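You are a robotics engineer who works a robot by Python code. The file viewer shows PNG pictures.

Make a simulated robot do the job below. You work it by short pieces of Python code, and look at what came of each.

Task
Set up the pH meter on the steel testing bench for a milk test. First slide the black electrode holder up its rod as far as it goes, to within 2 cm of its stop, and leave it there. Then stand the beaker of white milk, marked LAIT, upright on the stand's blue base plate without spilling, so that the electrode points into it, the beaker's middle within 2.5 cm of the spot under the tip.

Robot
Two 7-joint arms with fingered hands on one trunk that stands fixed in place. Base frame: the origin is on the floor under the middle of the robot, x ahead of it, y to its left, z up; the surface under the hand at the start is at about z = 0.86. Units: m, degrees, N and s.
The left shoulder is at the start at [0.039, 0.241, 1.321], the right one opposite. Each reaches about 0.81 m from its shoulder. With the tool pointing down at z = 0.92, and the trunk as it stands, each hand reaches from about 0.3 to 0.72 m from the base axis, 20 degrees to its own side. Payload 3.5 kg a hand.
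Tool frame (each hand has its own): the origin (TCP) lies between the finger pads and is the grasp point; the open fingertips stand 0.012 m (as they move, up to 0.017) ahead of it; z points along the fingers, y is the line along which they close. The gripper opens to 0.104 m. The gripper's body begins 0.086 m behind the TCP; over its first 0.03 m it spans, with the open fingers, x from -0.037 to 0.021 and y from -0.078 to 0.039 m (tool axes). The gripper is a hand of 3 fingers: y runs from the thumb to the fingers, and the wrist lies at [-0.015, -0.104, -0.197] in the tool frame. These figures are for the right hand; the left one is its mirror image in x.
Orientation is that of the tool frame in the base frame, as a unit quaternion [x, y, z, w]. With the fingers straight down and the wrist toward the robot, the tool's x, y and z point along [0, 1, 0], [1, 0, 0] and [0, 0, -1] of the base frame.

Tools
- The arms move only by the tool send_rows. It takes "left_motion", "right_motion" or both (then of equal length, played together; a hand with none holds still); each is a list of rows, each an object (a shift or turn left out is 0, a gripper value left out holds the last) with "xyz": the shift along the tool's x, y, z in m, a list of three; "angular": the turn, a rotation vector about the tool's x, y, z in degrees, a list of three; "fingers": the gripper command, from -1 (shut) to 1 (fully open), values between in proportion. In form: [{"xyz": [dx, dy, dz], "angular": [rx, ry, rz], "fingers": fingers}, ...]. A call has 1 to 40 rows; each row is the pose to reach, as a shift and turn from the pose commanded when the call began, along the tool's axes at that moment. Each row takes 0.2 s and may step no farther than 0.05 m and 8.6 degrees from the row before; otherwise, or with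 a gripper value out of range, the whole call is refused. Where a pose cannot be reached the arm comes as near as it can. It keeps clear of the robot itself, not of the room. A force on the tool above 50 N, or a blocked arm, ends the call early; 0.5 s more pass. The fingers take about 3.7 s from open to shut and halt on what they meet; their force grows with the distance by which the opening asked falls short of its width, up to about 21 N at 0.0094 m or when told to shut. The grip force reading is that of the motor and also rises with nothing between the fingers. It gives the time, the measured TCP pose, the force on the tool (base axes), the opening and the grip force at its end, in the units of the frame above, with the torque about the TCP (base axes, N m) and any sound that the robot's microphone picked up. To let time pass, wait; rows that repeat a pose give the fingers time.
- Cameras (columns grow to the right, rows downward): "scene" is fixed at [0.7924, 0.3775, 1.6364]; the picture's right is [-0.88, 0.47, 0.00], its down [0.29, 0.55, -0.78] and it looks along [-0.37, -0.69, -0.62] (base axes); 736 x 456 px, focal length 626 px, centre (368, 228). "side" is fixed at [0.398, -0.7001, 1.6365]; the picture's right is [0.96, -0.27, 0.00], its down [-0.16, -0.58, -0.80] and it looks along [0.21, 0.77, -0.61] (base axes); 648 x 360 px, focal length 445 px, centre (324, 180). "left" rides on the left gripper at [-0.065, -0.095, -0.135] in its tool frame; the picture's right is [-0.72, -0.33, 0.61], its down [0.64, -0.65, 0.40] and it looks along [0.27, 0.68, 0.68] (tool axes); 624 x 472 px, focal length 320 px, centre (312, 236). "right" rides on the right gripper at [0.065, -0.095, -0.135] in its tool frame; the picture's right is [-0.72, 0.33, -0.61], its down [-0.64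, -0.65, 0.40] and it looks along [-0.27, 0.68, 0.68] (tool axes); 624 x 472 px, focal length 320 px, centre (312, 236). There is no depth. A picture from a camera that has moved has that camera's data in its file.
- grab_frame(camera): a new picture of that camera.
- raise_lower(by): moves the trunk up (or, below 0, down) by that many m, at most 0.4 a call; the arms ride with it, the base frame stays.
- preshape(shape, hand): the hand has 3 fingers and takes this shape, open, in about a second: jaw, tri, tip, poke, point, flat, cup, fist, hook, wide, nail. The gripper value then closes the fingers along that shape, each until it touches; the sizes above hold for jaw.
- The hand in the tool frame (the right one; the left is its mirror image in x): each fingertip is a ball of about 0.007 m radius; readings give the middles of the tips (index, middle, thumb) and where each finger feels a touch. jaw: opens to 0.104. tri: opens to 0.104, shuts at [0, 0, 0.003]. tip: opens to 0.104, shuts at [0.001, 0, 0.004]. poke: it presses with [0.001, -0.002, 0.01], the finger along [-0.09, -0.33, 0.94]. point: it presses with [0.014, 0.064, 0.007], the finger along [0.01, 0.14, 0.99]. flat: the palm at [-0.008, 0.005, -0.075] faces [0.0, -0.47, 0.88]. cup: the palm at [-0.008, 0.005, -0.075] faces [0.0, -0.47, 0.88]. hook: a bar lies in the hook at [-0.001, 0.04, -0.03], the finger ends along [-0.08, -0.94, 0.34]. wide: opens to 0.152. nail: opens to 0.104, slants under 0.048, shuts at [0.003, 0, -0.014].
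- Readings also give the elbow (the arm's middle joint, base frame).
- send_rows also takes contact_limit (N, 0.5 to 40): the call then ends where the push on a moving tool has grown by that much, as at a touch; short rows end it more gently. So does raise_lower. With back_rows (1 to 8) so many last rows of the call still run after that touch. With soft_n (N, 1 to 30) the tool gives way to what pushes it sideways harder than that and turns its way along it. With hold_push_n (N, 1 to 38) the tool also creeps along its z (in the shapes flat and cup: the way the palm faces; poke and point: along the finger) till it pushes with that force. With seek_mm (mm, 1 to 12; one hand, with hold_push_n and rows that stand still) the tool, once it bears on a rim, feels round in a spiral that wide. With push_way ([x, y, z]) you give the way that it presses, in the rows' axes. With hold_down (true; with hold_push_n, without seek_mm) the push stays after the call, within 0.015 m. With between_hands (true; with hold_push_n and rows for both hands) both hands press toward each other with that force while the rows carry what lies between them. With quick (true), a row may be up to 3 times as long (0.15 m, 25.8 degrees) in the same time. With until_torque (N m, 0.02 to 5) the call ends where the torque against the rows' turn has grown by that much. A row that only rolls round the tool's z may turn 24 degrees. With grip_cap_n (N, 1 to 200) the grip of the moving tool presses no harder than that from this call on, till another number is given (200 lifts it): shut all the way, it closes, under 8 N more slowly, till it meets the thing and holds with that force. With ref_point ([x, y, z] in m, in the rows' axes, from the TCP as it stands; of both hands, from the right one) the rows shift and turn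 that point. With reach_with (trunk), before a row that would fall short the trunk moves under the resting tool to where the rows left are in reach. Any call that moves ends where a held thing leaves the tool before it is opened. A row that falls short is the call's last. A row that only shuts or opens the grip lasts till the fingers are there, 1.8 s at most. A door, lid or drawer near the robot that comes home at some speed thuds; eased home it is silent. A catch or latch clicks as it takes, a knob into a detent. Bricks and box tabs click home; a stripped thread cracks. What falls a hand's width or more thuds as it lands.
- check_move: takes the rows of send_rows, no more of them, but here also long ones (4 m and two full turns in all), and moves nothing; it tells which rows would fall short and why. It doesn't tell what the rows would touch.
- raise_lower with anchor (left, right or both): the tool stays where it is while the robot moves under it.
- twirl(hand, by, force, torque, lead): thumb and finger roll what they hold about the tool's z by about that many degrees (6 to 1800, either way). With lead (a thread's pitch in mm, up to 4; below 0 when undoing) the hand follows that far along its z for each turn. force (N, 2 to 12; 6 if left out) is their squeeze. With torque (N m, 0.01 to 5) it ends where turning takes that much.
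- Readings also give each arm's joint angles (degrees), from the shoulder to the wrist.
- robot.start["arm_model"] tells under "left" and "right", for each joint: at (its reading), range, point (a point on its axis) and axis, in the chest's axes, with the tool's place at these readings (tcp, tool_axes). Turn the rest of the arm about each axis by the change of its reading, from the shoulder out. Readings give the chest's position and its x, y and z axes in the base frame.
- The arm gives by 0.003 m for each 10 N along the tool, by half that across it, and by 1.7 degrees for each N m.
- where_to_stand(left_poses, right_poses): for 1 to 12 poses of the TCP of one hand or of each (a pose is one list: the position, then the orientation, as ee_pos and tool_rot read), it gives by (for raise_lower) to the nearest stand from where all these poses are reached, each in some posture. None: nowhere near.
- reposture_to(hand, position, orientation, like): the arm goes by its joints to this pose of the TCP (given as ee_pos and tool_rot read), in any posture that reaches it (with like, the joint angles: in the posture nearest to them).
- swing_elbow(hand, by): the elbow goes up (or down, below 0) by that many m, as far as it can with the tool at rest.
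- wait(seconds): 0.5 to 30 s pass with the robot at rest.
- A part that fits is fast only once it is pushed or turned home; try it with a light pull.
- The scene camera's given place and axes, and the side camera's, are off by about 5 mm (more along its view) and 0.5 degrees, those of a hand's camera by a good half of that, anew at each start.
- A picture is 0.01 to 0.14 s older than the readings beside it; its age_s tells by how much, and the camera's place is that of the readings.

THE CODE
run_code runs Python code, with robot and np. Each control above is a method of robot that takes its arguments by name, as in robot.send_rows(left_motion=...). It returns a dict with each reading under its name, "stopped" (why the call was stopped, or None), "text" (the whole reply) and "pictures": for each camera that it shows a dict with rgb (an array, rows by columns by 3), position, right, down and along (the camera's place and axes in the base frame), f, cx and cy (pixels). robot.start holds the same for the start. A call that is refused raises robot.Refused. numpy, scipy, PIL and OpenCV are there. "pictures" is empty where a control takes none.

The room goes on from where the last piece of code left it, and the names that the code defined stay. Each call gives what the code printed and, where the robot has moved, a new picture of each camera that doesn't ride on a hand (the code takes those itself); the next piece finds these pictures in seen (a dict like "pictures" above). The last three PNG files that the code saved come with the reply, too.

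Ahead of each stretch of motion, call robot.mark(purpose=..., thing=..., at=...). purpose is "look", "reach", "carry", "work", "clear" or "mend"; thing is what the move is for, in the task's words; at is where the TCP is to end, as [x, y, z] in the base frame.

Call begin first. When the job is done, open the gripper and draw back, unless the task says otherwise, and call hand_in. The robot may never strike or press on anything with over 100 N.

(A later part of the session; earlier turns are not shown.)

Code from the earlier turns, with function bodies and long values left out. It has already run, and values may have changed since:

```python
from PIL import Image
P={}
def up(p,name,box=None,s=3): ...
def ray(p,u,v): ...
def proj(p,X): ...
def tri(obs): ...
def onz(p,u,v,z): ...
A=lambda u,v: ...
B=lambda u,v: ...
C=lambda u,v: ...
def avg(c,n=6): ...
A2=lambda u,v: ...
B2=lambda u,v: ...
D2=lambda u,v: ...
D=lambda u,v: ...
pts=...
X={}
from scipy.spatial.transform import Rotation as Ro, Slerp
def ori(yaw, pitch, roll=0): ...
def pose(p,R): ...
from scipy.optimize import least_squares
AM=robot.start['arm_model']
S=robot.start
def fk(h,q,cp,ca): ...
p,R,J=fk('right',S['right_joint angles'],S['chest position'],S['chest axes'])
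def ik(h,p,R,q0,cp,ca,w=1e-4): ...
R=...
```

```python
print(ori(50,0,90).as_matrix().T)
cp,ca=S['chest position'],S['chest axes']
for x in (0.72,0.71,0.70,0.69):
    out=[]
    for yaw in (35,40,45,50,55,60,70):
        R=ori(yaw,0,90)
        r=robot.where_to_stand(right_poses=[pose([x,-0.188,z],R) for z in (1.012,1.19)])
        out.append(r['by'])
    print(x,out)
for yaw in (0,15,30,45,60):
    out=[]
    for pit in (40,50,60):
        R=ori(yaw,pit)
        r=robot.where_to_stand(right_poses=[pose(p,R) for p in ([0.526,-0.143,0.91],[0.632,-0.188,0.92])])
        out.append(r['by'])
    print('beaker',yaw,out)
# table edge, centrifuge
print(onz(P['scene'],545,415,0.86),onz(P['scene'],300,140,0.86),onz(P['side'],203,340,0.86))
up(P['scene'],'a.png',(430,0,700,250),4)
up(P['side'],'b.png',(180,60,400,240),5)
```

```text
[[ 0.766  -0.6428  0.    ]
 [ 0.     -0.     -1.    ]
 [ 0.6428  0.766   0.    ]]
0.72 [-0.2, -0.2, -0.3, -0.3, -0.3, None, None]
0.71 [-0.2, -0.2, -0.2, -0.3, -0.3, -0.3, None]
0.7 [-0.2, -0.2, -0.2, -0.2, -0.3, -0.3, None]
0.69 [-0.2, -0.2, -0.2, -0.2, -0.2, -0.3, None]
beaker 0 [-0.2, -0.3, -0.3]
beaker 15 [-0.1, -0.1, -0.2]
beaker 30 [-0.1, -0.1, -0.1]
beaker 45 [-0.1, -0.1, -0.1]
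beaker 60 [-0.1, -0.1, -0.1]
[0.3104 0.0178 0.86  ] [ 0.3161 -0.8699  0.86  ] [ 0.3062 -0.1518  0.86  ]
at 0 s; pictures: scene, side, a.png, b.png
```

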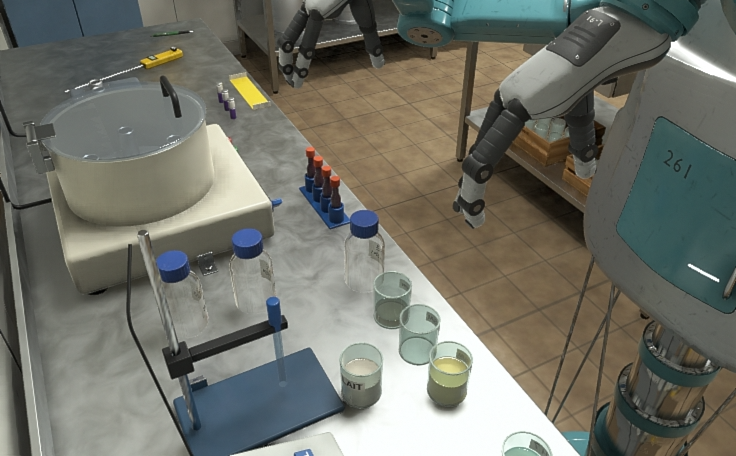

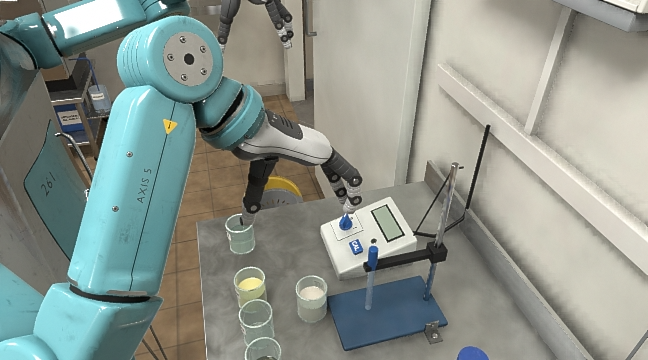

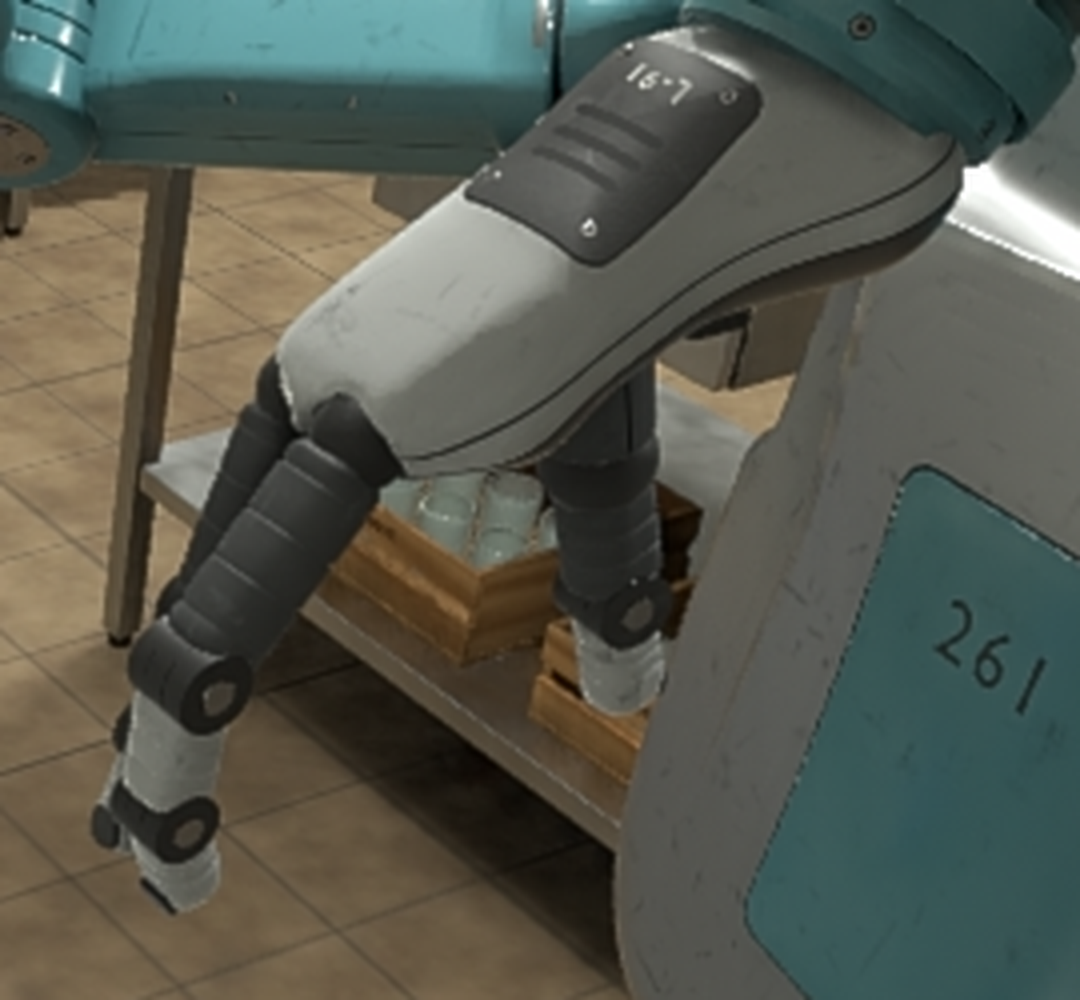

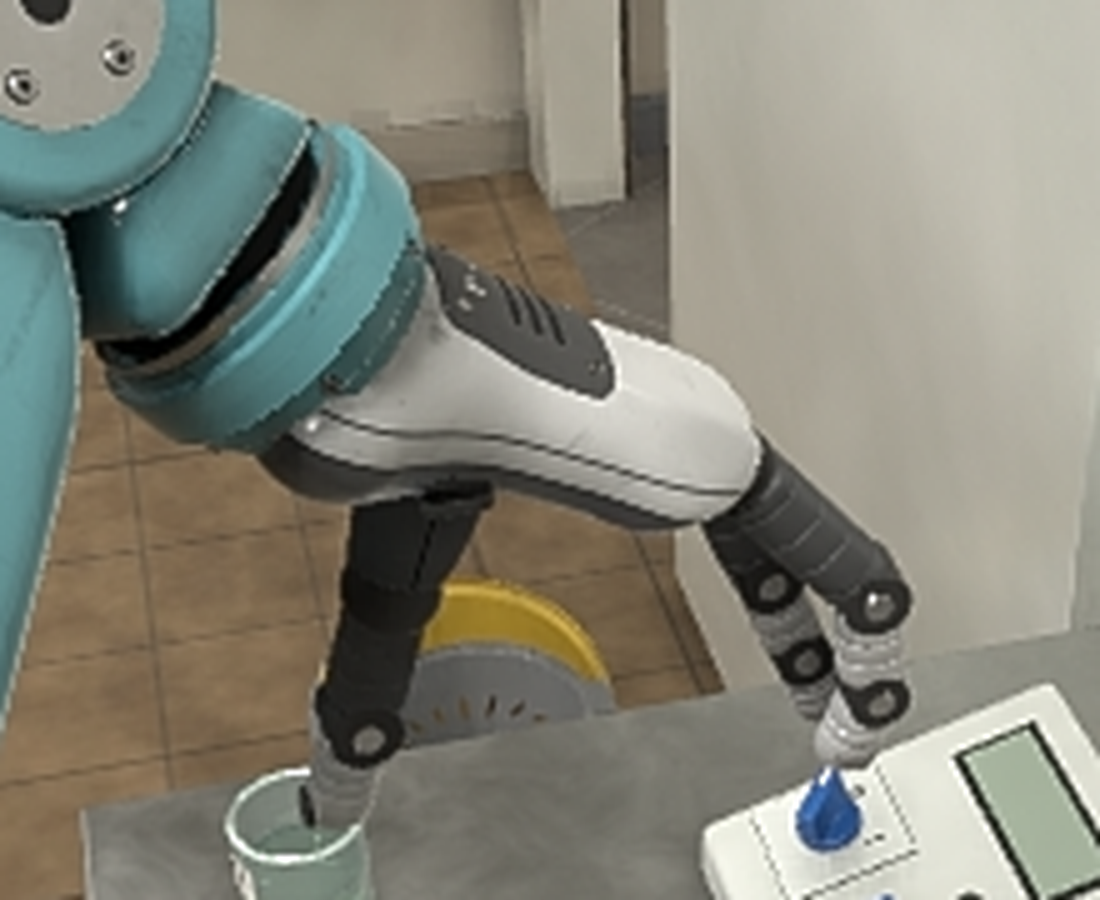

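```python
def cur(r,h='right'): return np.array(r[h+'_ee_pos']),Ro.from_quat(r[h+'_tool_rot'])
def rows_from(p0,R0,poses,fingers=None):
    out=[]
    for i,(p,R) in enumerate(poses):
        d={'xyz':[float(v) for v in R0.inv().apply(np.array(p)-p0)],'angular':[float(v) for v in (R0.inv()*R).as_rotvec(degrees=True)]}
        if fingers is not None: d['fingers']=float(fingers[i] if hasattr(fingers,'__len__') else fingers)
        out.append(d)
    return out
p0,R0=cur(S)
for x,yaw in [(0.70,40),(0.70,50),(0.71,50)]:
    R=ori(yaw,0,90);g=np.array([x,-0.188,1.015])
    ps=[(g-0.08*R.apply([0,0,1])+[0,0,0.03],R),(g,R),(g+[0,0,0.18],R)]
    r=robot.check_move(right_motion=rows_from(p0,R0,ps));print(x,yaw,r['text'])
    q=S['right_joint angles']
    for p,R in ps:
        q,e,a=ik('right',p,R,q,cp,ca);print('  ',q.round(0),round(e,4),round(a,1),fk('right',q,cp,ca)[2][3])
```

```text
0.7 40 every row is in reach
right fingertips at the last pose, as now bent (base frame): [[0.706, -0.192, 1.136], [0.696, -0.178, 1.135], [0.702, -0.188, 1.253]]
   [ 33.  11.   8.  78.  45. -74. 131.] 0.0 0.0 [ 0.212  -0.3011  1.0807]
   [ 45.   5.   5.  54.  42. -61. 124.] 0.0 0.0 [ 0.2613 -0.2698  1.1184]
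   [ 56.   7.   3.  71.  38. -83. 144.] 0.0 0.0 [ 0.2951 -0.2778  1.165 ]
0.7 50 every row is in reach
right fingertips at the last pose, as now bent (base frame): [[0.707, -0.191, 1.136], [0.694, -0.179, 1.135], [0.702, -0.188, 1.253]]
   [ 41.  21.  -3.  63.  64. -72. 121.] 0.0 0.0 [ 0.2354 -0.348   1.1182]
   [ 54.  12.  -7.  37.  61. -62. 111.] 0.0 0.0 [ 0.2861 -0.2978  1.1568]
   [ 62.  16.  -9.  60.  57. -80. 136.] 0.0 0.0 [ 0.3024 -0.3178  1.1948]
0.71 50 every row is in reach
right fingertips at the last pose, as now bent (base frame): [[0.717, -0.191, 1.136], [0.704, -0.179, 1.135], [0.712, -0.188, 1.253]]
   [ 44.  21.  -5.  59.  65. -71. 119.] 0.0 0.0 [ 0.2446 -0.3477  1.1273]
   [ 59.  11.  -8.  27.  63. -59. 106.] 0.0 0.0 [ 0.3007 -0.2933  1.1795]
   [ 64.  16. -10.  55.  58. -78. 134.] 0.0 0.0 [ 0.308  -0.3163  1.2064]
at 0 s; pictures: scene, side
```

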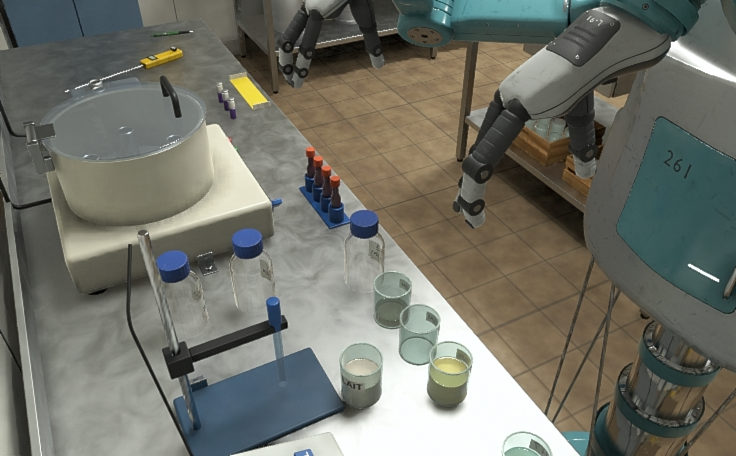

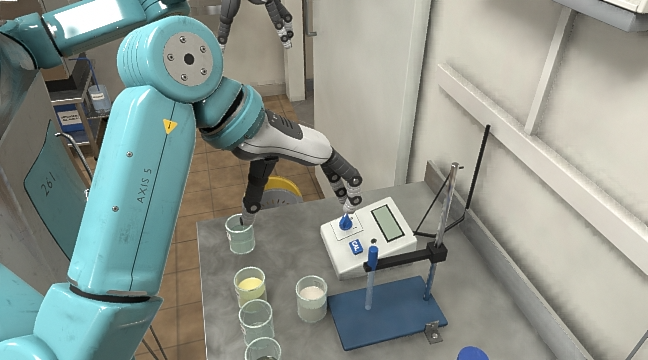

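```python
def ease(n,a=0.25):
    t=np.linspace(0,1,2001);v=np.minimum(1,np.minimum(t/a,(1-t)/a));v=np.sin(v*np.pi/2);s=np.cumsum(v);s=(s-s[0])/(s[-1]-s[0])
    return np.interp(np.arange(1,n+1)/n,t,s)
def bez(cps,s):
    c=[np.array(x,float) for x in cps]
    while len(c)>1: c=[a*(1-s)+b*s for a,b in zip(c[:-1],c[1:])]
    return c[0]
def path(cps,Ra,Rb,n,r0=0,r1=1,a=0.25):
    sl=Slerp([0,1],Ro.concatenate([Ra,Rb]))
    return [(bez(cps,s),sl(float(np.clip((s-r0)/(r1-r0),0,1)))) for s in ease(n,a)]
def steps(p0,R0,ps):
    a=[(p0,R0)]+ps
    return max(np.linalg.norm(x[0]-y[0]) for x,y in zip(a[:-1],a[1:])),max(np.degrees((x[1].inv()*y[1]).magnitude()) for x,y in zip(a[:-1],a[1:]))
def handsph(w):
    s=[];t=w/2+0.007
    def seg(a,b,r1,r2,n=6):
        for u in np.linspace(0,1,n): s.append((np.array(a)*(1-u)+np.array(b)*u,r1*(1-u)+r2*u))
    for x in (0.008,-0.013):
        seg([x,t,0.003],[x,0.03+t*0.5,-0.04],0.008,0.012);seg([x,0.03+t*0.5,-0.04],[x,0.03,-0.08],0.012,0.014)
    seg([0,-t,0.002],[0,-0.02-t*0.55,-0.03],0.009,0.013);seg([0,-0.02-t*0.55,-0.03],[0,-0.04,-0.1],0.013,0.018)
    seg([-0.006,0.015,-0.1],[-0.01,-0.055,-0.14],0.028,0.035);seg([-0.015,-0.075,-0.16],[-0.015,-0.104,-0.197],0.052,0.055)
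    s.append((np.array([0.065,-0.095,-0.135]),0.025))
    return s
def obst(dz=0,milk=True):
    o={'b1':(0.717,-0.396,0.031,0.86,1.004),'b2':(0.598,-0.396,0.031,0.86,1.004),'b3':(0.409,-0.355,0.031,0.86,1.004),
    'k1':(0.412,-0.086,0.032,0.86,0.936),'k2':(0.412,-0.171,0.032,0.86,0.936),'k3':(0.412,-0.256,0.032,0.86,0.936),
    'el':(0.632,-0.188,0.008,0.89+dz,1.062+dz),'barend':(0.623,-0.188,0.009,1.008+dz,1.022+dz),'rod':(0.761,-0.188,0.007,0.86,1.222),'blk':(0.761,-0.188,0.02,1.0+dz,1.031+dz)}
    if milk:o['milk']=(0.526,-0.143,0.032,0.86,0.936)
    return o
def clear(ps,ws,o):
    best={k:(9,0) for k in o}
    for i,(p,R) in enumerate(ps):
        for c,r in handsph(ws[i] if hasattr(ws,'__len__') else ws):
            q=p+R.apply(c)
            for k,(x,y,rr,z0,z1) in o.items():
                d=np.hypot(max(0,np.hypot(q[0]-x,q[1]-y)-rr),max(0,q[2]-z1,z0-q[2]))-r
                if d<best[k][0]:best[k]=(round(float(d),3),i)
    return best
RB=ori(50,0,90);g=np.array([0.703,-0.188,1.015]);zB=RB.apply([0,0,1])
pre=g-0.06*zB
ps=path([p0,[0.55,-0.30,1.2],pre-0.05*zB+[0,0,0.03],pre],R0,RB,23)
fs=np.linspace(1,0,23)
print(steps(p0,R0,ps));print(clear(ps,0.052*(1+fs),obst()));print(clear([(g,RB)],0.05,obst()))
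print(robot.check_move(right_motion=rows_from(p0,R0,ps,fs))['text'])
for yaw,pit in [(30,50),(40,50),(50,45)]:
    RK=ori(yaw,pit)
    k=[(np.array([0.526,-0.143,0.912]),RK),(np.array([0.632,-0.188,0.924]),RK)]
    print(yaw,pit,robot.check_move(right_motion=rows_from(p0,R0,[(g,RB),(pre+[0,0,0.15],RB)]+k))['text'])
    print(clear(k,0.1,obst(0.12,False)))
```

```text
(np.float64(0.022067355017729863), np.float64(7.7202843240795325))
{'b1': (0.069, 16), 'b2': (0.01, 18), 'b3': (0.087, 22), 'k1': (0.234, 22), 'k2': (0.178, 22), 'k3': (0.143, 22), 'el': (0.027, 22), 'barend': (0.039, 22), 'rod': (0.086, 22), 'blk': (0.075, 22), 'milk': (0.113, 22)}
{'b1': (0.092, 0), 'b2': (0.056, 0), 'b3': (0.116, 0), 'k1': (0.231, 0), 'k2': (0.189, 0), 'k3': (0.163, 0), 'el': (0.021, 0), 'barend': (0.037, 0), 'rod': (0.035, 0), 'blk': (0.027, 0), 'milk': (0.114, 0)}
every row is in reach
right fingertips at the last pose, as now bent (base frame): [[0.671, -0.237, 0.956], [0.658, -0.225, 0.955], [0.666, -0.234, 1.073]]
30 50 every row is in reach
right fingertips at the last pose, as now bent (base frame): [[0.666, -0.237, 0.924], [0.656, -0.244, 0.913], [0.603, -0.138, 0.921]]
{'b1': (0.121, 1), 'b2': (0.1, 1), 'b3': (0.115, 1), 'k1': (0.026, 0), 'k2': (0.028, 0), 'k3': (0.048, 0), 'el': (0.036, 1), 'barend': (0.079, 1), 'rod': (0.089, 1), 'blk': (0.177, 1)}
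40 50 every row is in reach
right fingertips at the last pose, as now bent (base frame): [[0.674, -0.23, 0.924], [0.665, -0.239, 0.913], [0.595, -0.144, 0.921]]
{'b1': (0.116, 1), 'b2': (0.094, 1), 'b3': (0.092, 1), 'k1': (0.027, 0), 'k2': (0.026, 0), 'k3': (0.047, 0), 'el': (0.036, 1), 'barend': (0.078, 1), 'rod': (0.079, 1), 'blk': (0.172, 1)}
50 45 every row is in reach
right fingertips at the last pose, as now bent (base frame): [[0.68, -0.222, 0.925], [0.674, -0.231, 0.912], [0.588, -0.151, 0.921]]
{'b1': (0.113, 1), 'b2': (0.082, 1), 'b3': (0.053, 1), 'k1': (0.028, 0), 'k2': (0.016, 0), 'k3': (0.035, 0), 'el': (0.042, 1), 'barend': (0.084, 1), 'rod': (0.071, 1), 'blk': (0.172, 1)}
at 0 s; pictures: scene, side
```

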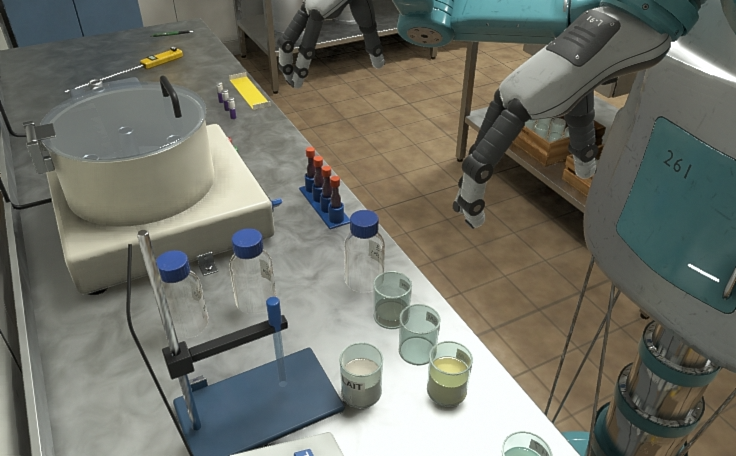

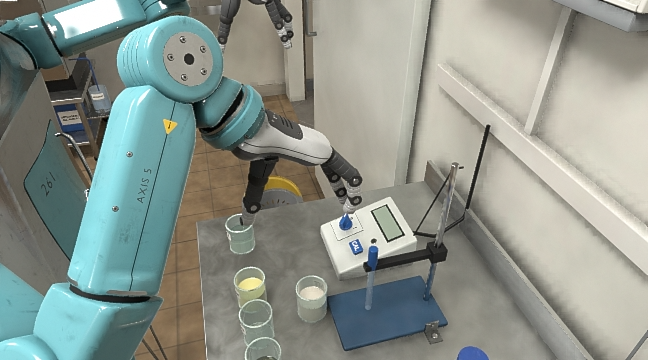

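```python
RB=ori(50,3,90);zB=RB.apply([0,0,1])
pre=g-0.045*zB+[0,0,0.003]
ps=path([p0,[0.54,-0.29,1.24],pre-0.04*zB+[0,0,0.075],pre],R0,RB,25,0,0.92)
fs=np.linspace(1,0,25)
print(steps(p0,R0,ps));print(clear(ps,0.052*(1+fs),obst()))
print(robot.check_move(right_motion=rows_from(p0,R0,ps,fs))['text'])
q=S['right_joint angles']
for p,R in ps[::2]+[(g,RB)]:
    q,e,a=ik('right',p,R,q,cp,ca);J=fk('right',q,cp,ca)[2];print(p,q.round(0),round(e,4),J[3],J[5])
```

```text
(np.float64(0.019600433769477513), np.float64(7.671168066519304))
{'b1': (0.088, 18), 'b2': (0.038, 20), 'b3': (0.106, 24), 'k1': (0.235, 23), 'k2': (0.183, 24), 'k3': (0.153, 24), 'el': (0.025, 21), 'barend': (0.031, 20), 'rod': (0.074, 24), 'blk': (0.062, 24), 'milk': (0.114, 24)}
every row is in reach
right fingertips at the last pose, as now bent (base frame): [[0.678, -0.228, 0.961], [0.666, -0.216, 0.96], [0.677, -0.22, 1.078]]
[ 0.4741 -0.3116  1.294 ] [  76.   51.  -30.  109.   64. -111.   37.] 0.0 [ 0.2388 -0.4641  1.285 ] [ 0.3702 -0.3283  1.4914]
[ 0.4838 -0.3084  1.2856] [  75.   49.  -30.  106.   63. -110.   42.] 0.0 [ 0.2434 -0.459   1.2801] [ 0.3859 -0.3328  1.4852]
[ 0.5019 -0.3023  1.2684] [  73.   47.  -29.  100.   62. -109.   50.] 0.0 [ 0.2501 -0.4503  1.2697] [ 0.4129 -0.3418  1.4698]
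[ 0.5246 -0.2946  1.2446] [  69.   43.  -26.   94.   61. -108.   59.] 0.0 [ 0.2575 -0.4375  1.2526] [ 0.443  -0.3534  1.4445]
[ 0.5482 -0.2862  1.2177] [  66.   40.  -24.   88.   60. -105.   69.] 0.0 [ 0.2623 -0.4245  1.2343] [ 0.4701 -0.3649  1.412 ]
[ 0.5718 -0.2773  1.1886] [  62.   36.  -21.   81.   59. -101.   77.] 0.0 [ 0.2651 -0.4107  1.2155] [ 0.4931 -0.375   1.3738]
[ 0.5947 -0.2681  1.1582] [ 58.  33. -18.  76.  59. -97.  86.] 0.0 [ 0.266  -0.3968  1.1973] [ 0.5111 -0.3823  1.3315]
[ 0.6163 -0.2587  1.1274] [ 55.  29. -15.  70.  58. -91.  95.] 0.0 [ 0.2655 -0.3817  1.1796] [ 0.5241 -0.3859  1.2866]
[ 0.6359 -0.2491  1.0971] [ 52.  26. -11.  65.  58. -85. 103.] 0.0 [ 0.2638 -0.3655  1.1626] [ 0.5317 -0.3849  1.2412]
[ 0.6526 -0.2396  1.068 ] [ 49.  22.  -8.  61.  58. -79. 112.] 0.0 [ 0.2607 -0.3485  1.1465] [ 0.5342 -0.3788  1.1971]
[ 0.6653 -0.2308  1.0427] [ 46.  18.  -5.  58.  58. -73. 120.] 0.0 [ 0.2561 -0.3318  1.1318] [ 0.5322 -0.3683  1.1586]
[ 0.6721 -0.2246  1.026 ] [ 47.  17.  -5.  53.  58. -70. 119.] 0.0 [ 0.2603 -0.3237  1.1329] [ 0.5375 -0.3617  1.1406]
[ 0.6741 -0.2224  1.0204] [ 48.  16.  -5.  51.  58. -69. 118.] 0.0 [ 0.2622 -0.3214  1.1341] [ 0.5394 -0.3595  1.135 ]
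[ 0.703 -0.188  1.015] [ 56.  11.  -7.  35.  57. -63. 113.] 0.0 [ 0.2925 -0.2942  1.1656] [ 0.5683 -0.325   1.1296]
at 0 s; pictures: scene, side
```

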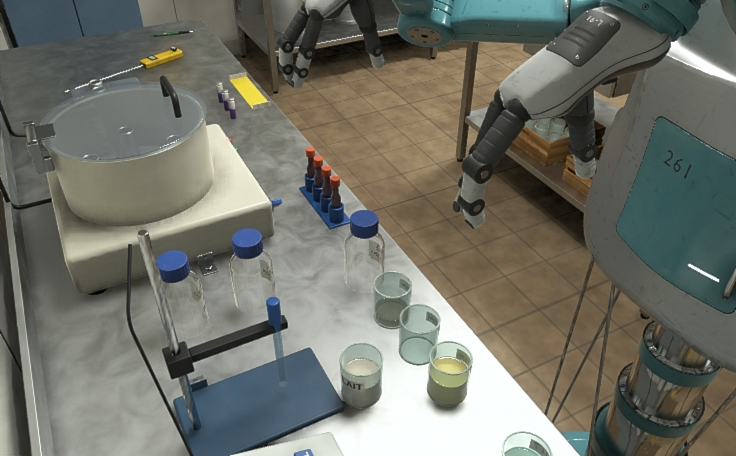

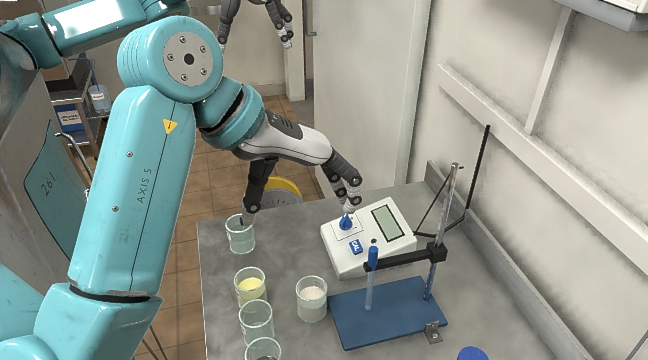

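```python
robot.mark(purpose='reach',thing='black electrode holder',at=[float(v) for v in g])
r=robot.send_rows(right_motion=rows_from(p0,R0,ps,fs))
def rep(r): print('\n'.join(l for l in r['text'].split('\n') if not l.startswith('left')),'| stopped:',r['stopped'])
rep(r)
H1=avg('right',3);up(H1,'a.png',None,2)
```

```text
clock: 5.5
right_ee_pos: [0.6728, -0.2242, 1.0187]
right_tool_rot: [0.683, -0.249, 0.236, -0.644]
right_force: [0.1, 0.3, 0.2]
right_moment: [0.03, 0.01, 0.0]
right_gripper_width: 0.0526
right_grip_force: 0.1
right_shape: jaw
right_fingertips: [[0.0063, 0.0334, 0.0039], [-0.0116, 0.0327, 0.0047], [0.0002, -0.034, 0.0035]]
right_joint angles: [49.6, 25.5, -26.2, 52.3, 75.9, -59.9, 122.6]
right_elbow: [0.2592, -0.36, 1.1483]
right joints allow a turn about the tool's z of: [20.0, -120.0]
trunk travel left (down, up): [-0.416, 0.338]
chest position: [0.0183, 0.0006, 1.3224]
chest axes: [[0.9986, 0.0, -0.0535], [0.0, 1.0, 0.0], [0.0535, 0.0, 0.9986]] | stopped: None
at 6 s; pictures: scene, side, a.png
```

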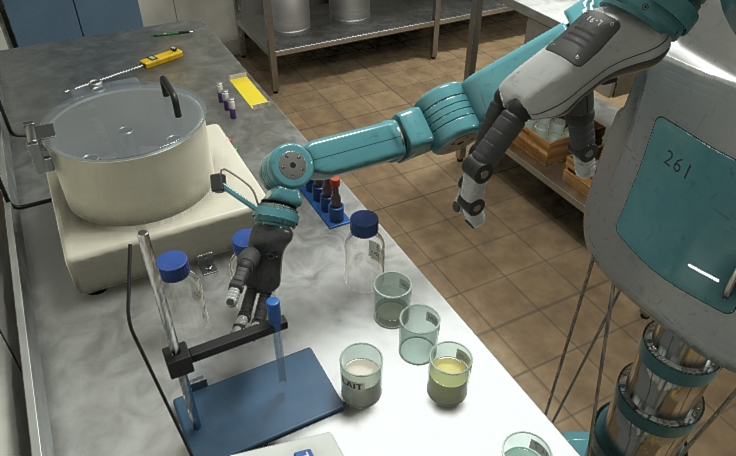

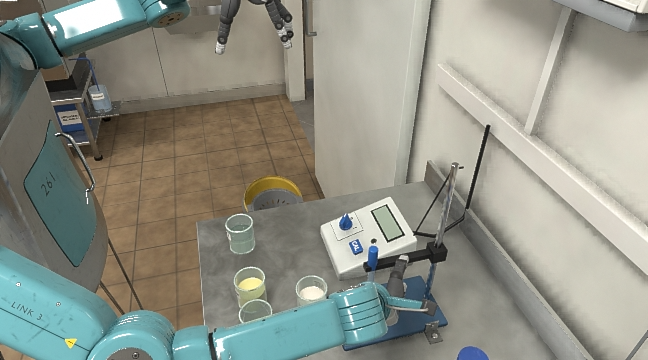

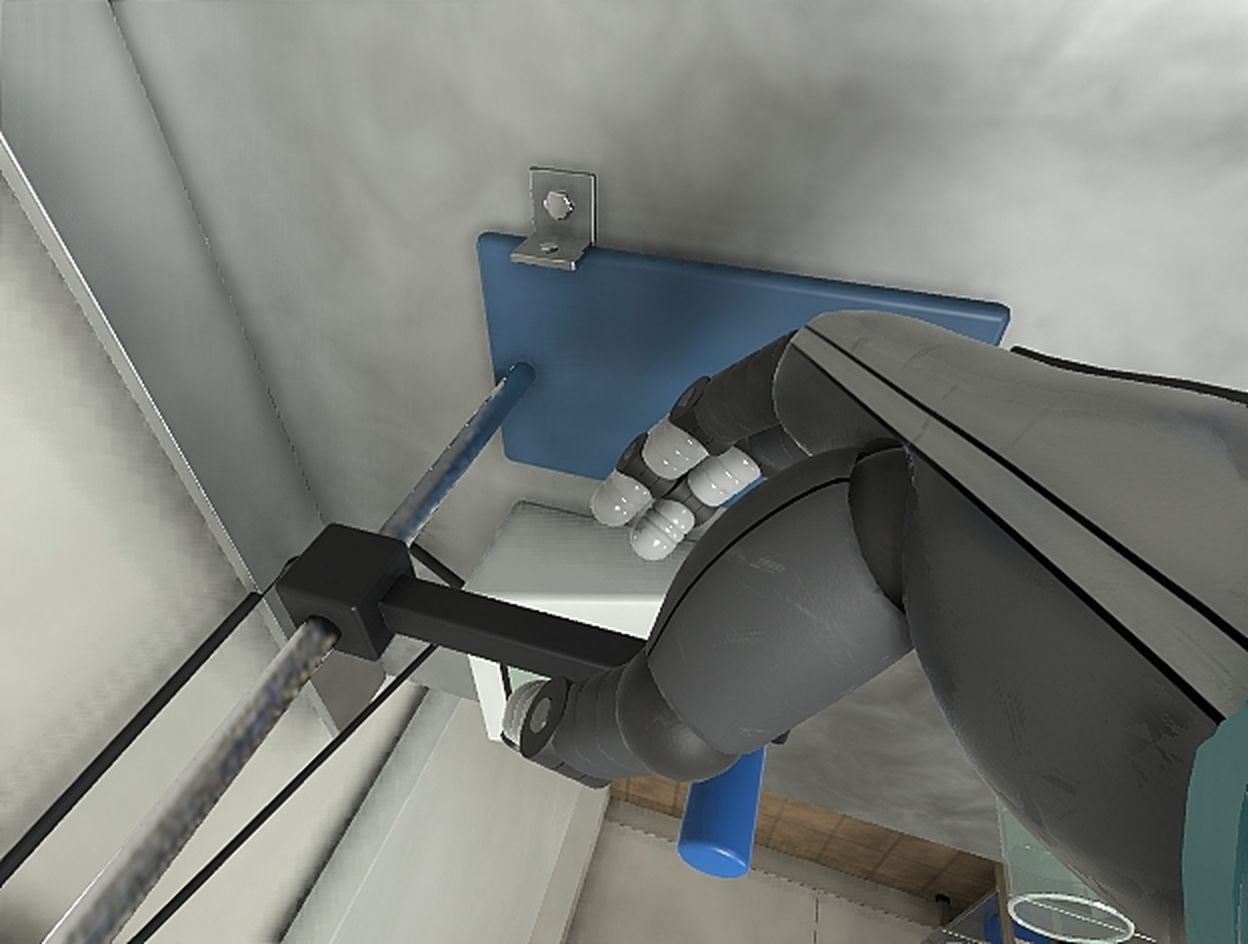

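```python
from PIL import ImageDraw
def over(p,name,pts=(),lines=(),box=None,s=3):
    im=Image.fromarray(np.asarray(p['rgb']).astype('uint8'));o=np.zeros(2)
    if box: im=im.crop(box);o=np.array(box[:2])
    im=im.resize((int(im.width*s),int(im.height*s)),Image.LANCZOS);d=ImageDraw.Draw(im)
    for x in pts:
        u=(proj(p,x)-o)*s;d.ellipse([u[0]-3,u[1]-3,u[0]+3,u[1]+3],fill='red')
    for L in lines: d.line([tuple((proj(p,x)-o)*s) for x in L],fill='yellow')
    im.save(name)
p1,R1=cur(r)
tips=[p1+R1.apply(t) for t in r['right_fingertips']]
bar=[[[0.617,y,z],[0.747,y,z]] for y,z in [(-0.195,1.021),(-0.181,1.021),(-0.195,1.009)]]
over(H1,'a.png',[X[k] for k in ['blk_nl','blk_nr','blk_fr','captop','plate_fr','plate_nr','plate_fl']]+tips,bar,(120,100,520,450),3)
over(seen['scene'],'b.png',[X[k] for k in ['blk_nl','blk_nr','blk_fr','captop']]+tips,bar,(150,250,310,390),7)
E=lambda u,v:(H1,u/2,v/2)
for k,o in [('blk_nl',E(377,660)),('blk_nr',E(357,603)),('blk_fr',E(276,587)),('captop',E(714,859)),('plate_fr',E(477,238)),('plate_nr',E(1010,312))]:
    print(k,*tri(pts[k]+[o]))
```

```text
blk_nl [ 0.7475 -0.1742  1.029 ] [array([-0. ,  0.8]), array([-0.9, -0.4]), array([ 2.2, -0.3]), array([ 2.5, -0.8])]
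blk_nr [ 0.7474 -0.2025  1.0287] [array([0.3, 1.5]), array([-0.6, -0.1]), array([2.5, 0.2]), array([2.2, 1.5])]
blk_fr [ 0.7757 -0.2024  1.0301] [array([0.2, 1.1]), array([-0.8, -0.3]), array([2.2, 0. ]), array([ 2.1, -0. ])]
captop [ 0.6311 -0.1881  1.0606] [array([-0.4,  0. ]), array([-0.9, -0.6]), array([1.1, 2.6]), array([ 3.1, -0.2]), array([-2.1,  0. ])]
plate_fr [ 0.7801 -0.2517  0.8693] [array([0.4, 1.3]), array([-0.6, -0.2]), array([2.2, 0.2]), array([1.4, 1.5])]
plate_nr [ 0.5625 -0.2509  0.8691] [array([0.4, 0.9]), array([-1.5,  0.8]), array([ 3.3, -0.2]), array([-1.8,  3.7])]
at 6 s; pictures: a.png, b.png
```

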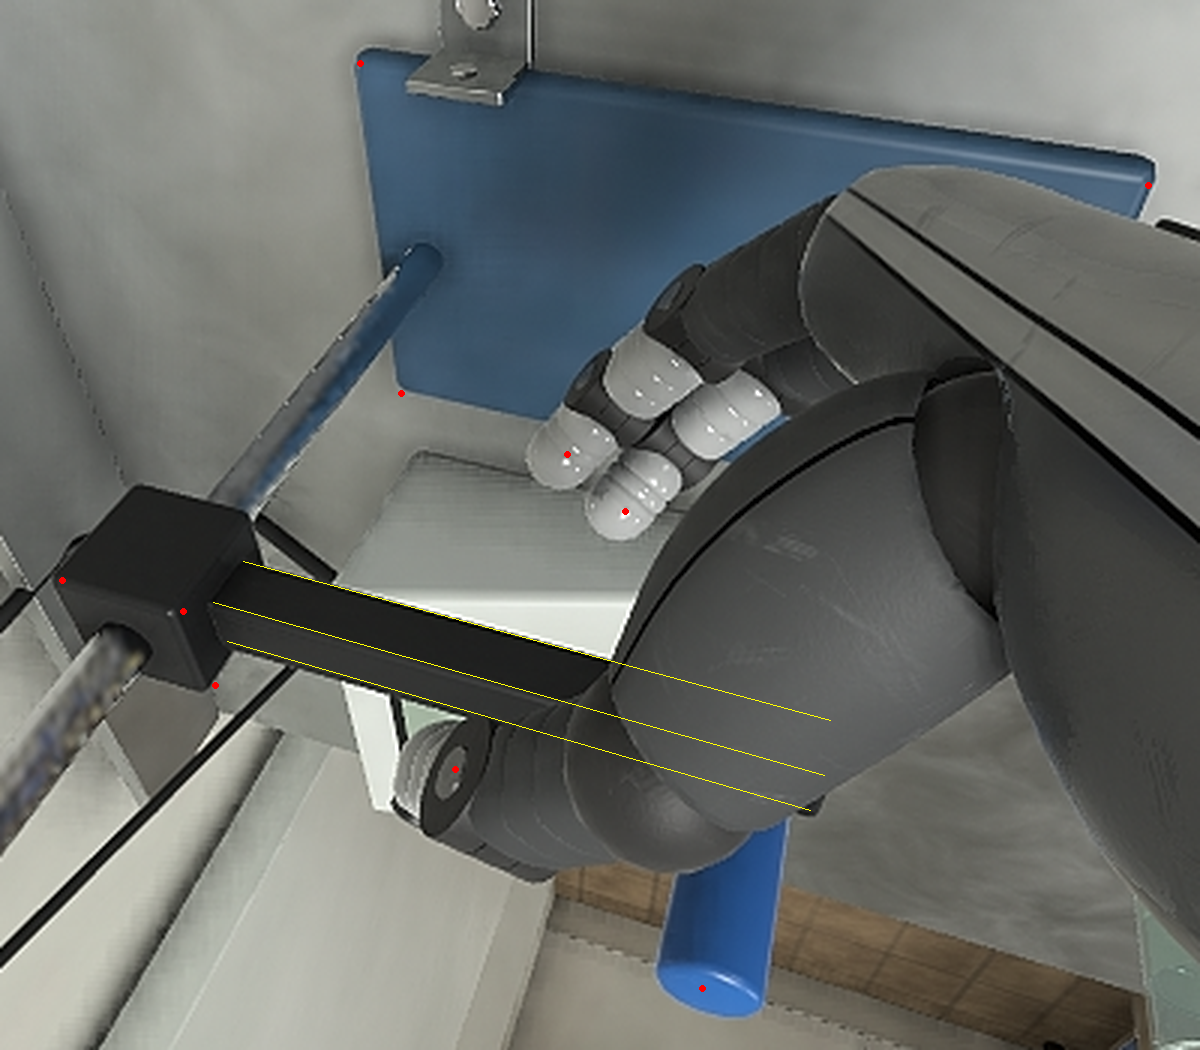

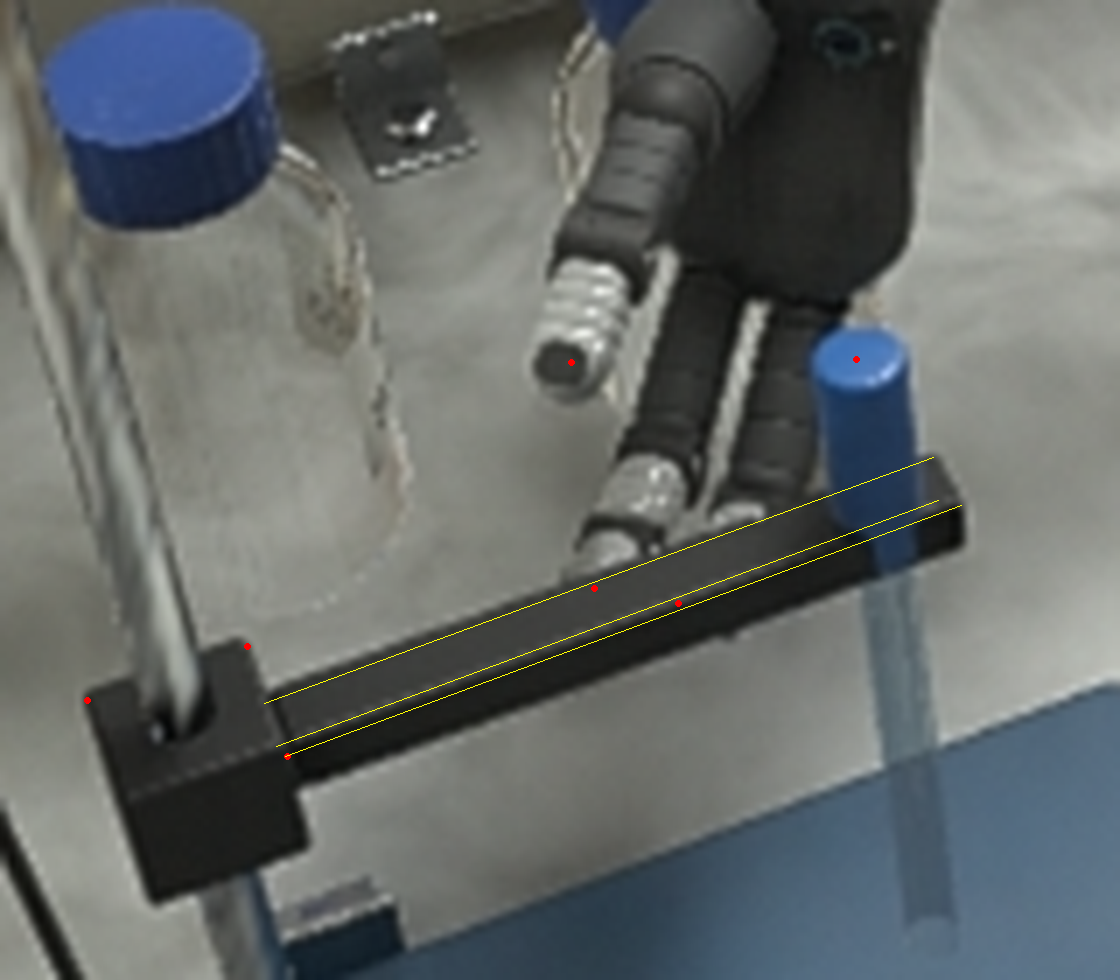

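```python
g=np.array([0.704,-0.1885,1.016])
ps=path([p1,g],R1,RB,6,a=0.4)
r=robot.send_rows(right_motion=rows_from(p1,R1,ps+[ps[-1]],list(np.linspace(-0.05,-0.35,6))+[-1]))
rep(r)
H2=avg('right',2);up(H2,'a.png',None,2)
```

```text
clock: 9.2
right_ee_pos: [0.7041, -0.1878, 1.0165]
right_tool_rot: [0.68, -0.25, 0.237, -0.647]
right_force: [0.8, 1.6, 0.3]
right_moment: [-0.04, 0.04, -0.04]
right_gripper_width: 0.0122
right_grip_force: 14.4
right_shape: jaw
right_fingertips: [[0.0065, 0.0131, 0.004], [-0.0112, 0.0123, 0.0036], [-0.0003, -0.0118, 0.0016]]
right_touch: [[0.0062, 0.008, 0.0047], [-0.0086, 0.0074, 0.0012], [0.0, -0.0062, 0.0022]]
right_joint angles: [57.9, 16.8, -27.0, 35.5, 75.1, -56.7, 116.2]
right_elbow: [0.2931, -0.3139, 1.1739]
right joints allow a turn about the tool's z of: [0.0, -110.0]
trunk travel left (down, up): [-0.416, 0.338]
chest position: [0.0185, 0.0006, 1.3224]
chest axes: [[0.9986, 0.0, -0.0536], [0.0, 1.0, 0.0], [0.0536, 0.0, 0.9986]] | stopped: None
at 9 s; pictures: scene, side, a.png
```

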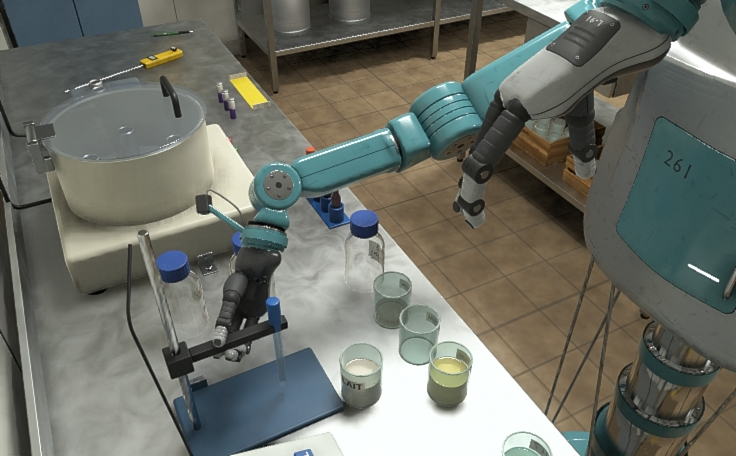

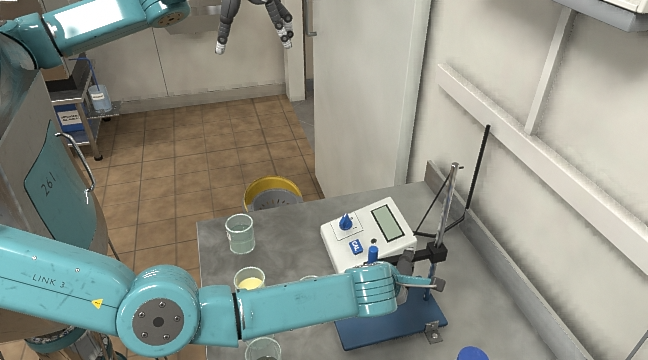

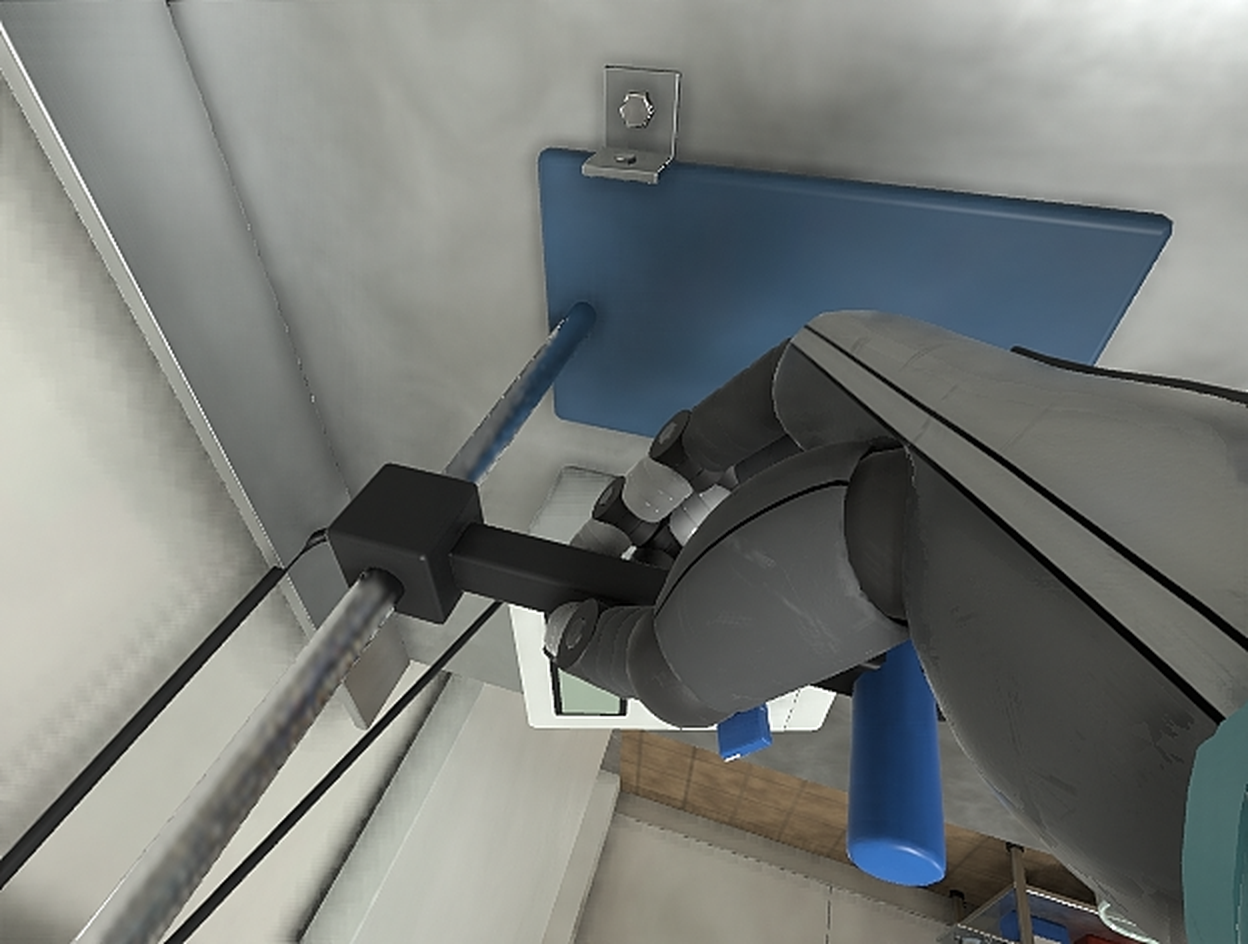

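```python
robot.mark(purpose='work',thing='black electrode holder',at=[0.704,-0.1885,1.19])
ps=[(g+[0,0,0.005*i],RB) for i in range(1,11)]
r=robot.send_rows(right_motion=rows_from(g,RB,ps),contact_limit=16)
rep(r)
H3=avg('right',2);up(H3,'a.png',None,2)
```

```text
clock: 11.7
right_ee_pos: [0.7038, -0.1879, 1.0664]
right_tool_rot: [0.68, -0.25, 0.235, -0.648]
right_force: [-2.3, 1.2, -2.8]
right_moment: [0.04, 0.06, -0.02]
right_gripper_width: 0.0103
right_grip_force: 21.2
right_shape: jaw
right_fingertips: [[0.0073, 0.0119, 0.0037], [-0.0112, 0.0123, 0.0036], [0.0013, -0.0108, 0.0025]]
right_touch: [[0.007, 0.0081, 0.0041], [-0.0088, 0.0074, -0.0003], [0.0014, -0.0058, 0.0019]]
right_joint angles: [58.3, 20.1, -27.7, 46.5, 72.3, -61.6, 126.6]
right_elbow: [0.2894, -0.3301, 1.1759]
right joints allow a turn about the tool's z of: [10.0, -120.0]
trunk travel left (down, up): [-0.416, 0.338]
chest position: [0.0182, 0.0007, 1.3224]
chest axes: [[0.9986, 0.0, -0.0534], [0.0, 1.0, -0.0001], [0.0534, 0.0001, 0.9986]] | stopped: None
at 12 s; pictures: scene, side, a.png
```

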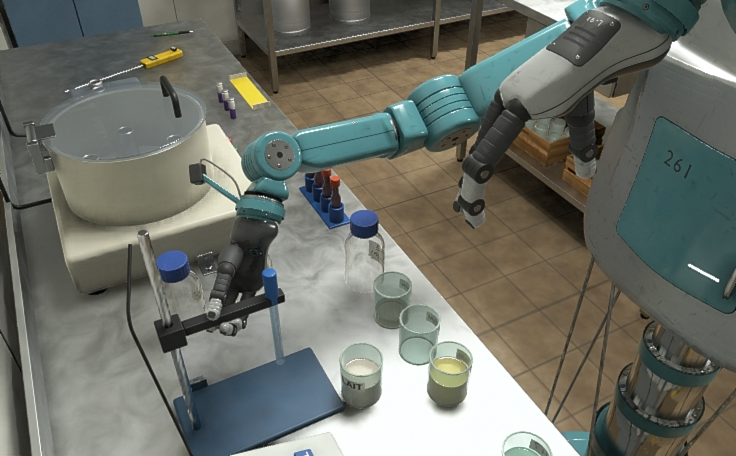

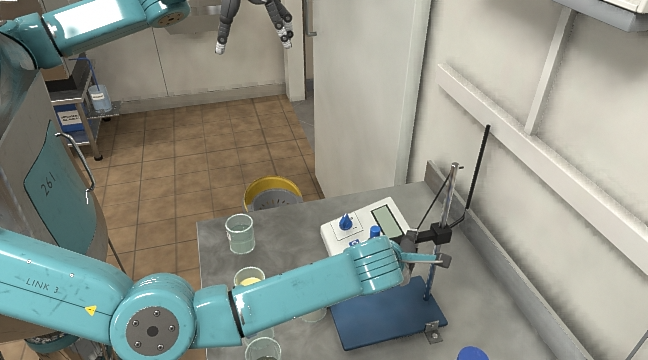

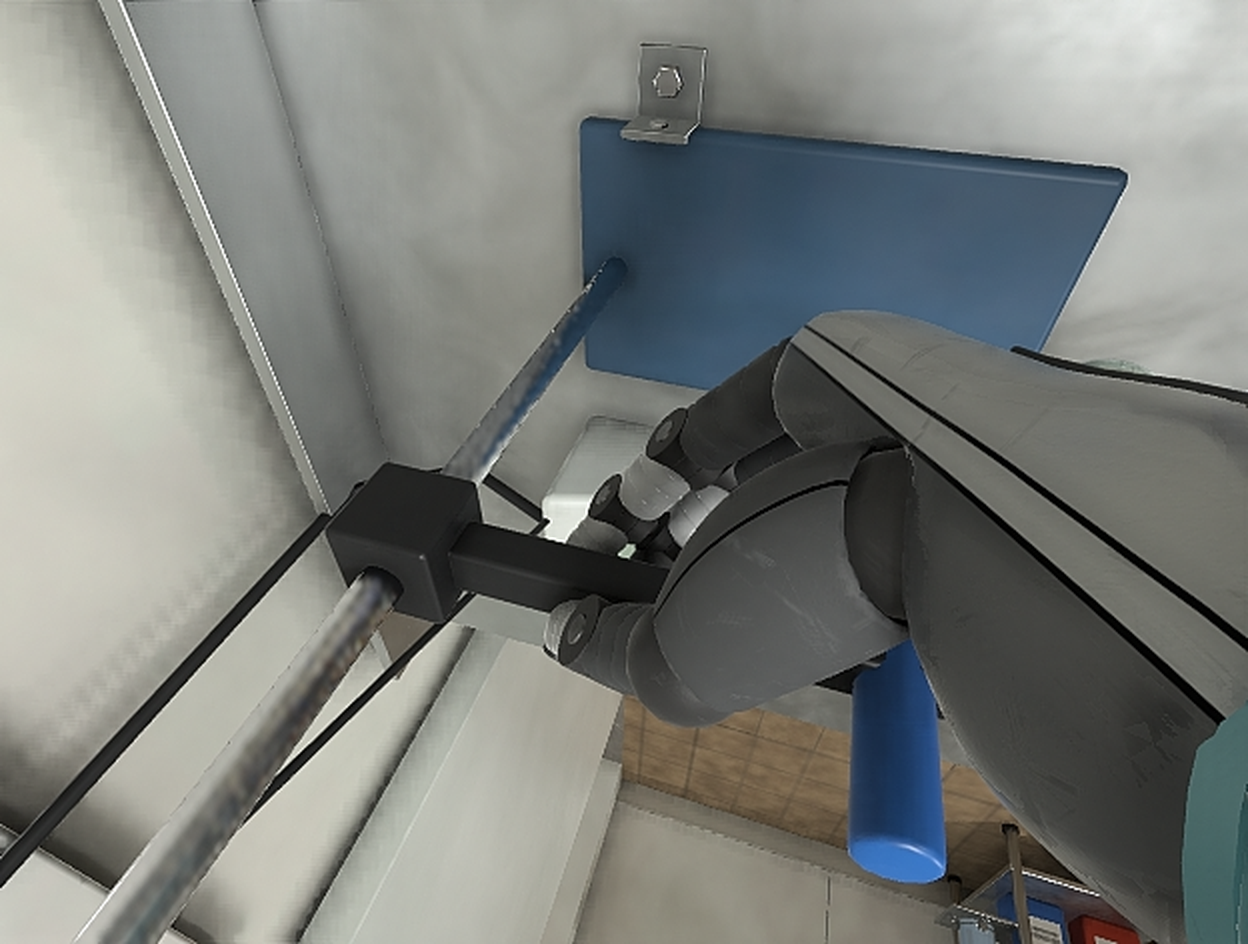

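```python
g1=g+[0,0,0.05]
ps=[(g1+[0,0,0.005*i],RB) for i in range(1,28)]
r=robot.send_rows(right_motion=rows_from(g1,RB,ps),contact_limit=8)
rep(r)
H4=avg('right',2);up(H4,'a.png',None,2)
```

```text
clock: 15.6
right_ee_pos: [0.7058, -0.1879, 1.1367]
right_tool_rot: [0.682, -0.253, 0.232, -0.646]
right_force: [-0.7, 4.2, -3.3]
right_moment: [0.07, 0.04, -0.06]
right_gripper_width: 0.0114
right_grip_force: 20.8
right_shape: jaw
right_fingertips: [[0.0076, 0.0129, 0.0042], [-0.0112, 0.0115, 0.0037], [0.0011, -0.0095, 0.0019]]
right_touch: [[0.0082, 0.0089, 0.0028], [-0.0075, 0.0088, -0.0002], [0.0012, -0.0062, 0.0019]]
right_joint angles: [62.5, 22.4, -27.5, 54.4, 70.1, -68.9, 136.2]
right_elbow: [0.2965, -0.3424, 1.199]
right joints allow a turn about the tool's z of: [20.0, -150.0]
trunk travel left (down, up): [-0.416, 0.338]
chest position: [0.0188, 0.0009, 1.3224]
chest axes: [[0.9986, 0.0, -0.0538], [0.0, 1.0, -0.0003], [0.0538, 0.0003, 0.9986]]
stopped in row 17 (right hand): the force on the tool changed by as much as was asked; the commanded pose now lies on the row's line, as far along as the tool got | stopped: stopped in row 17 (right hand): the force on the tool changed by as much as was asked; the commanded pose now lies on the row's line, as far along as the tool got
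at 16 s; pictures: scene, side, a.png
```

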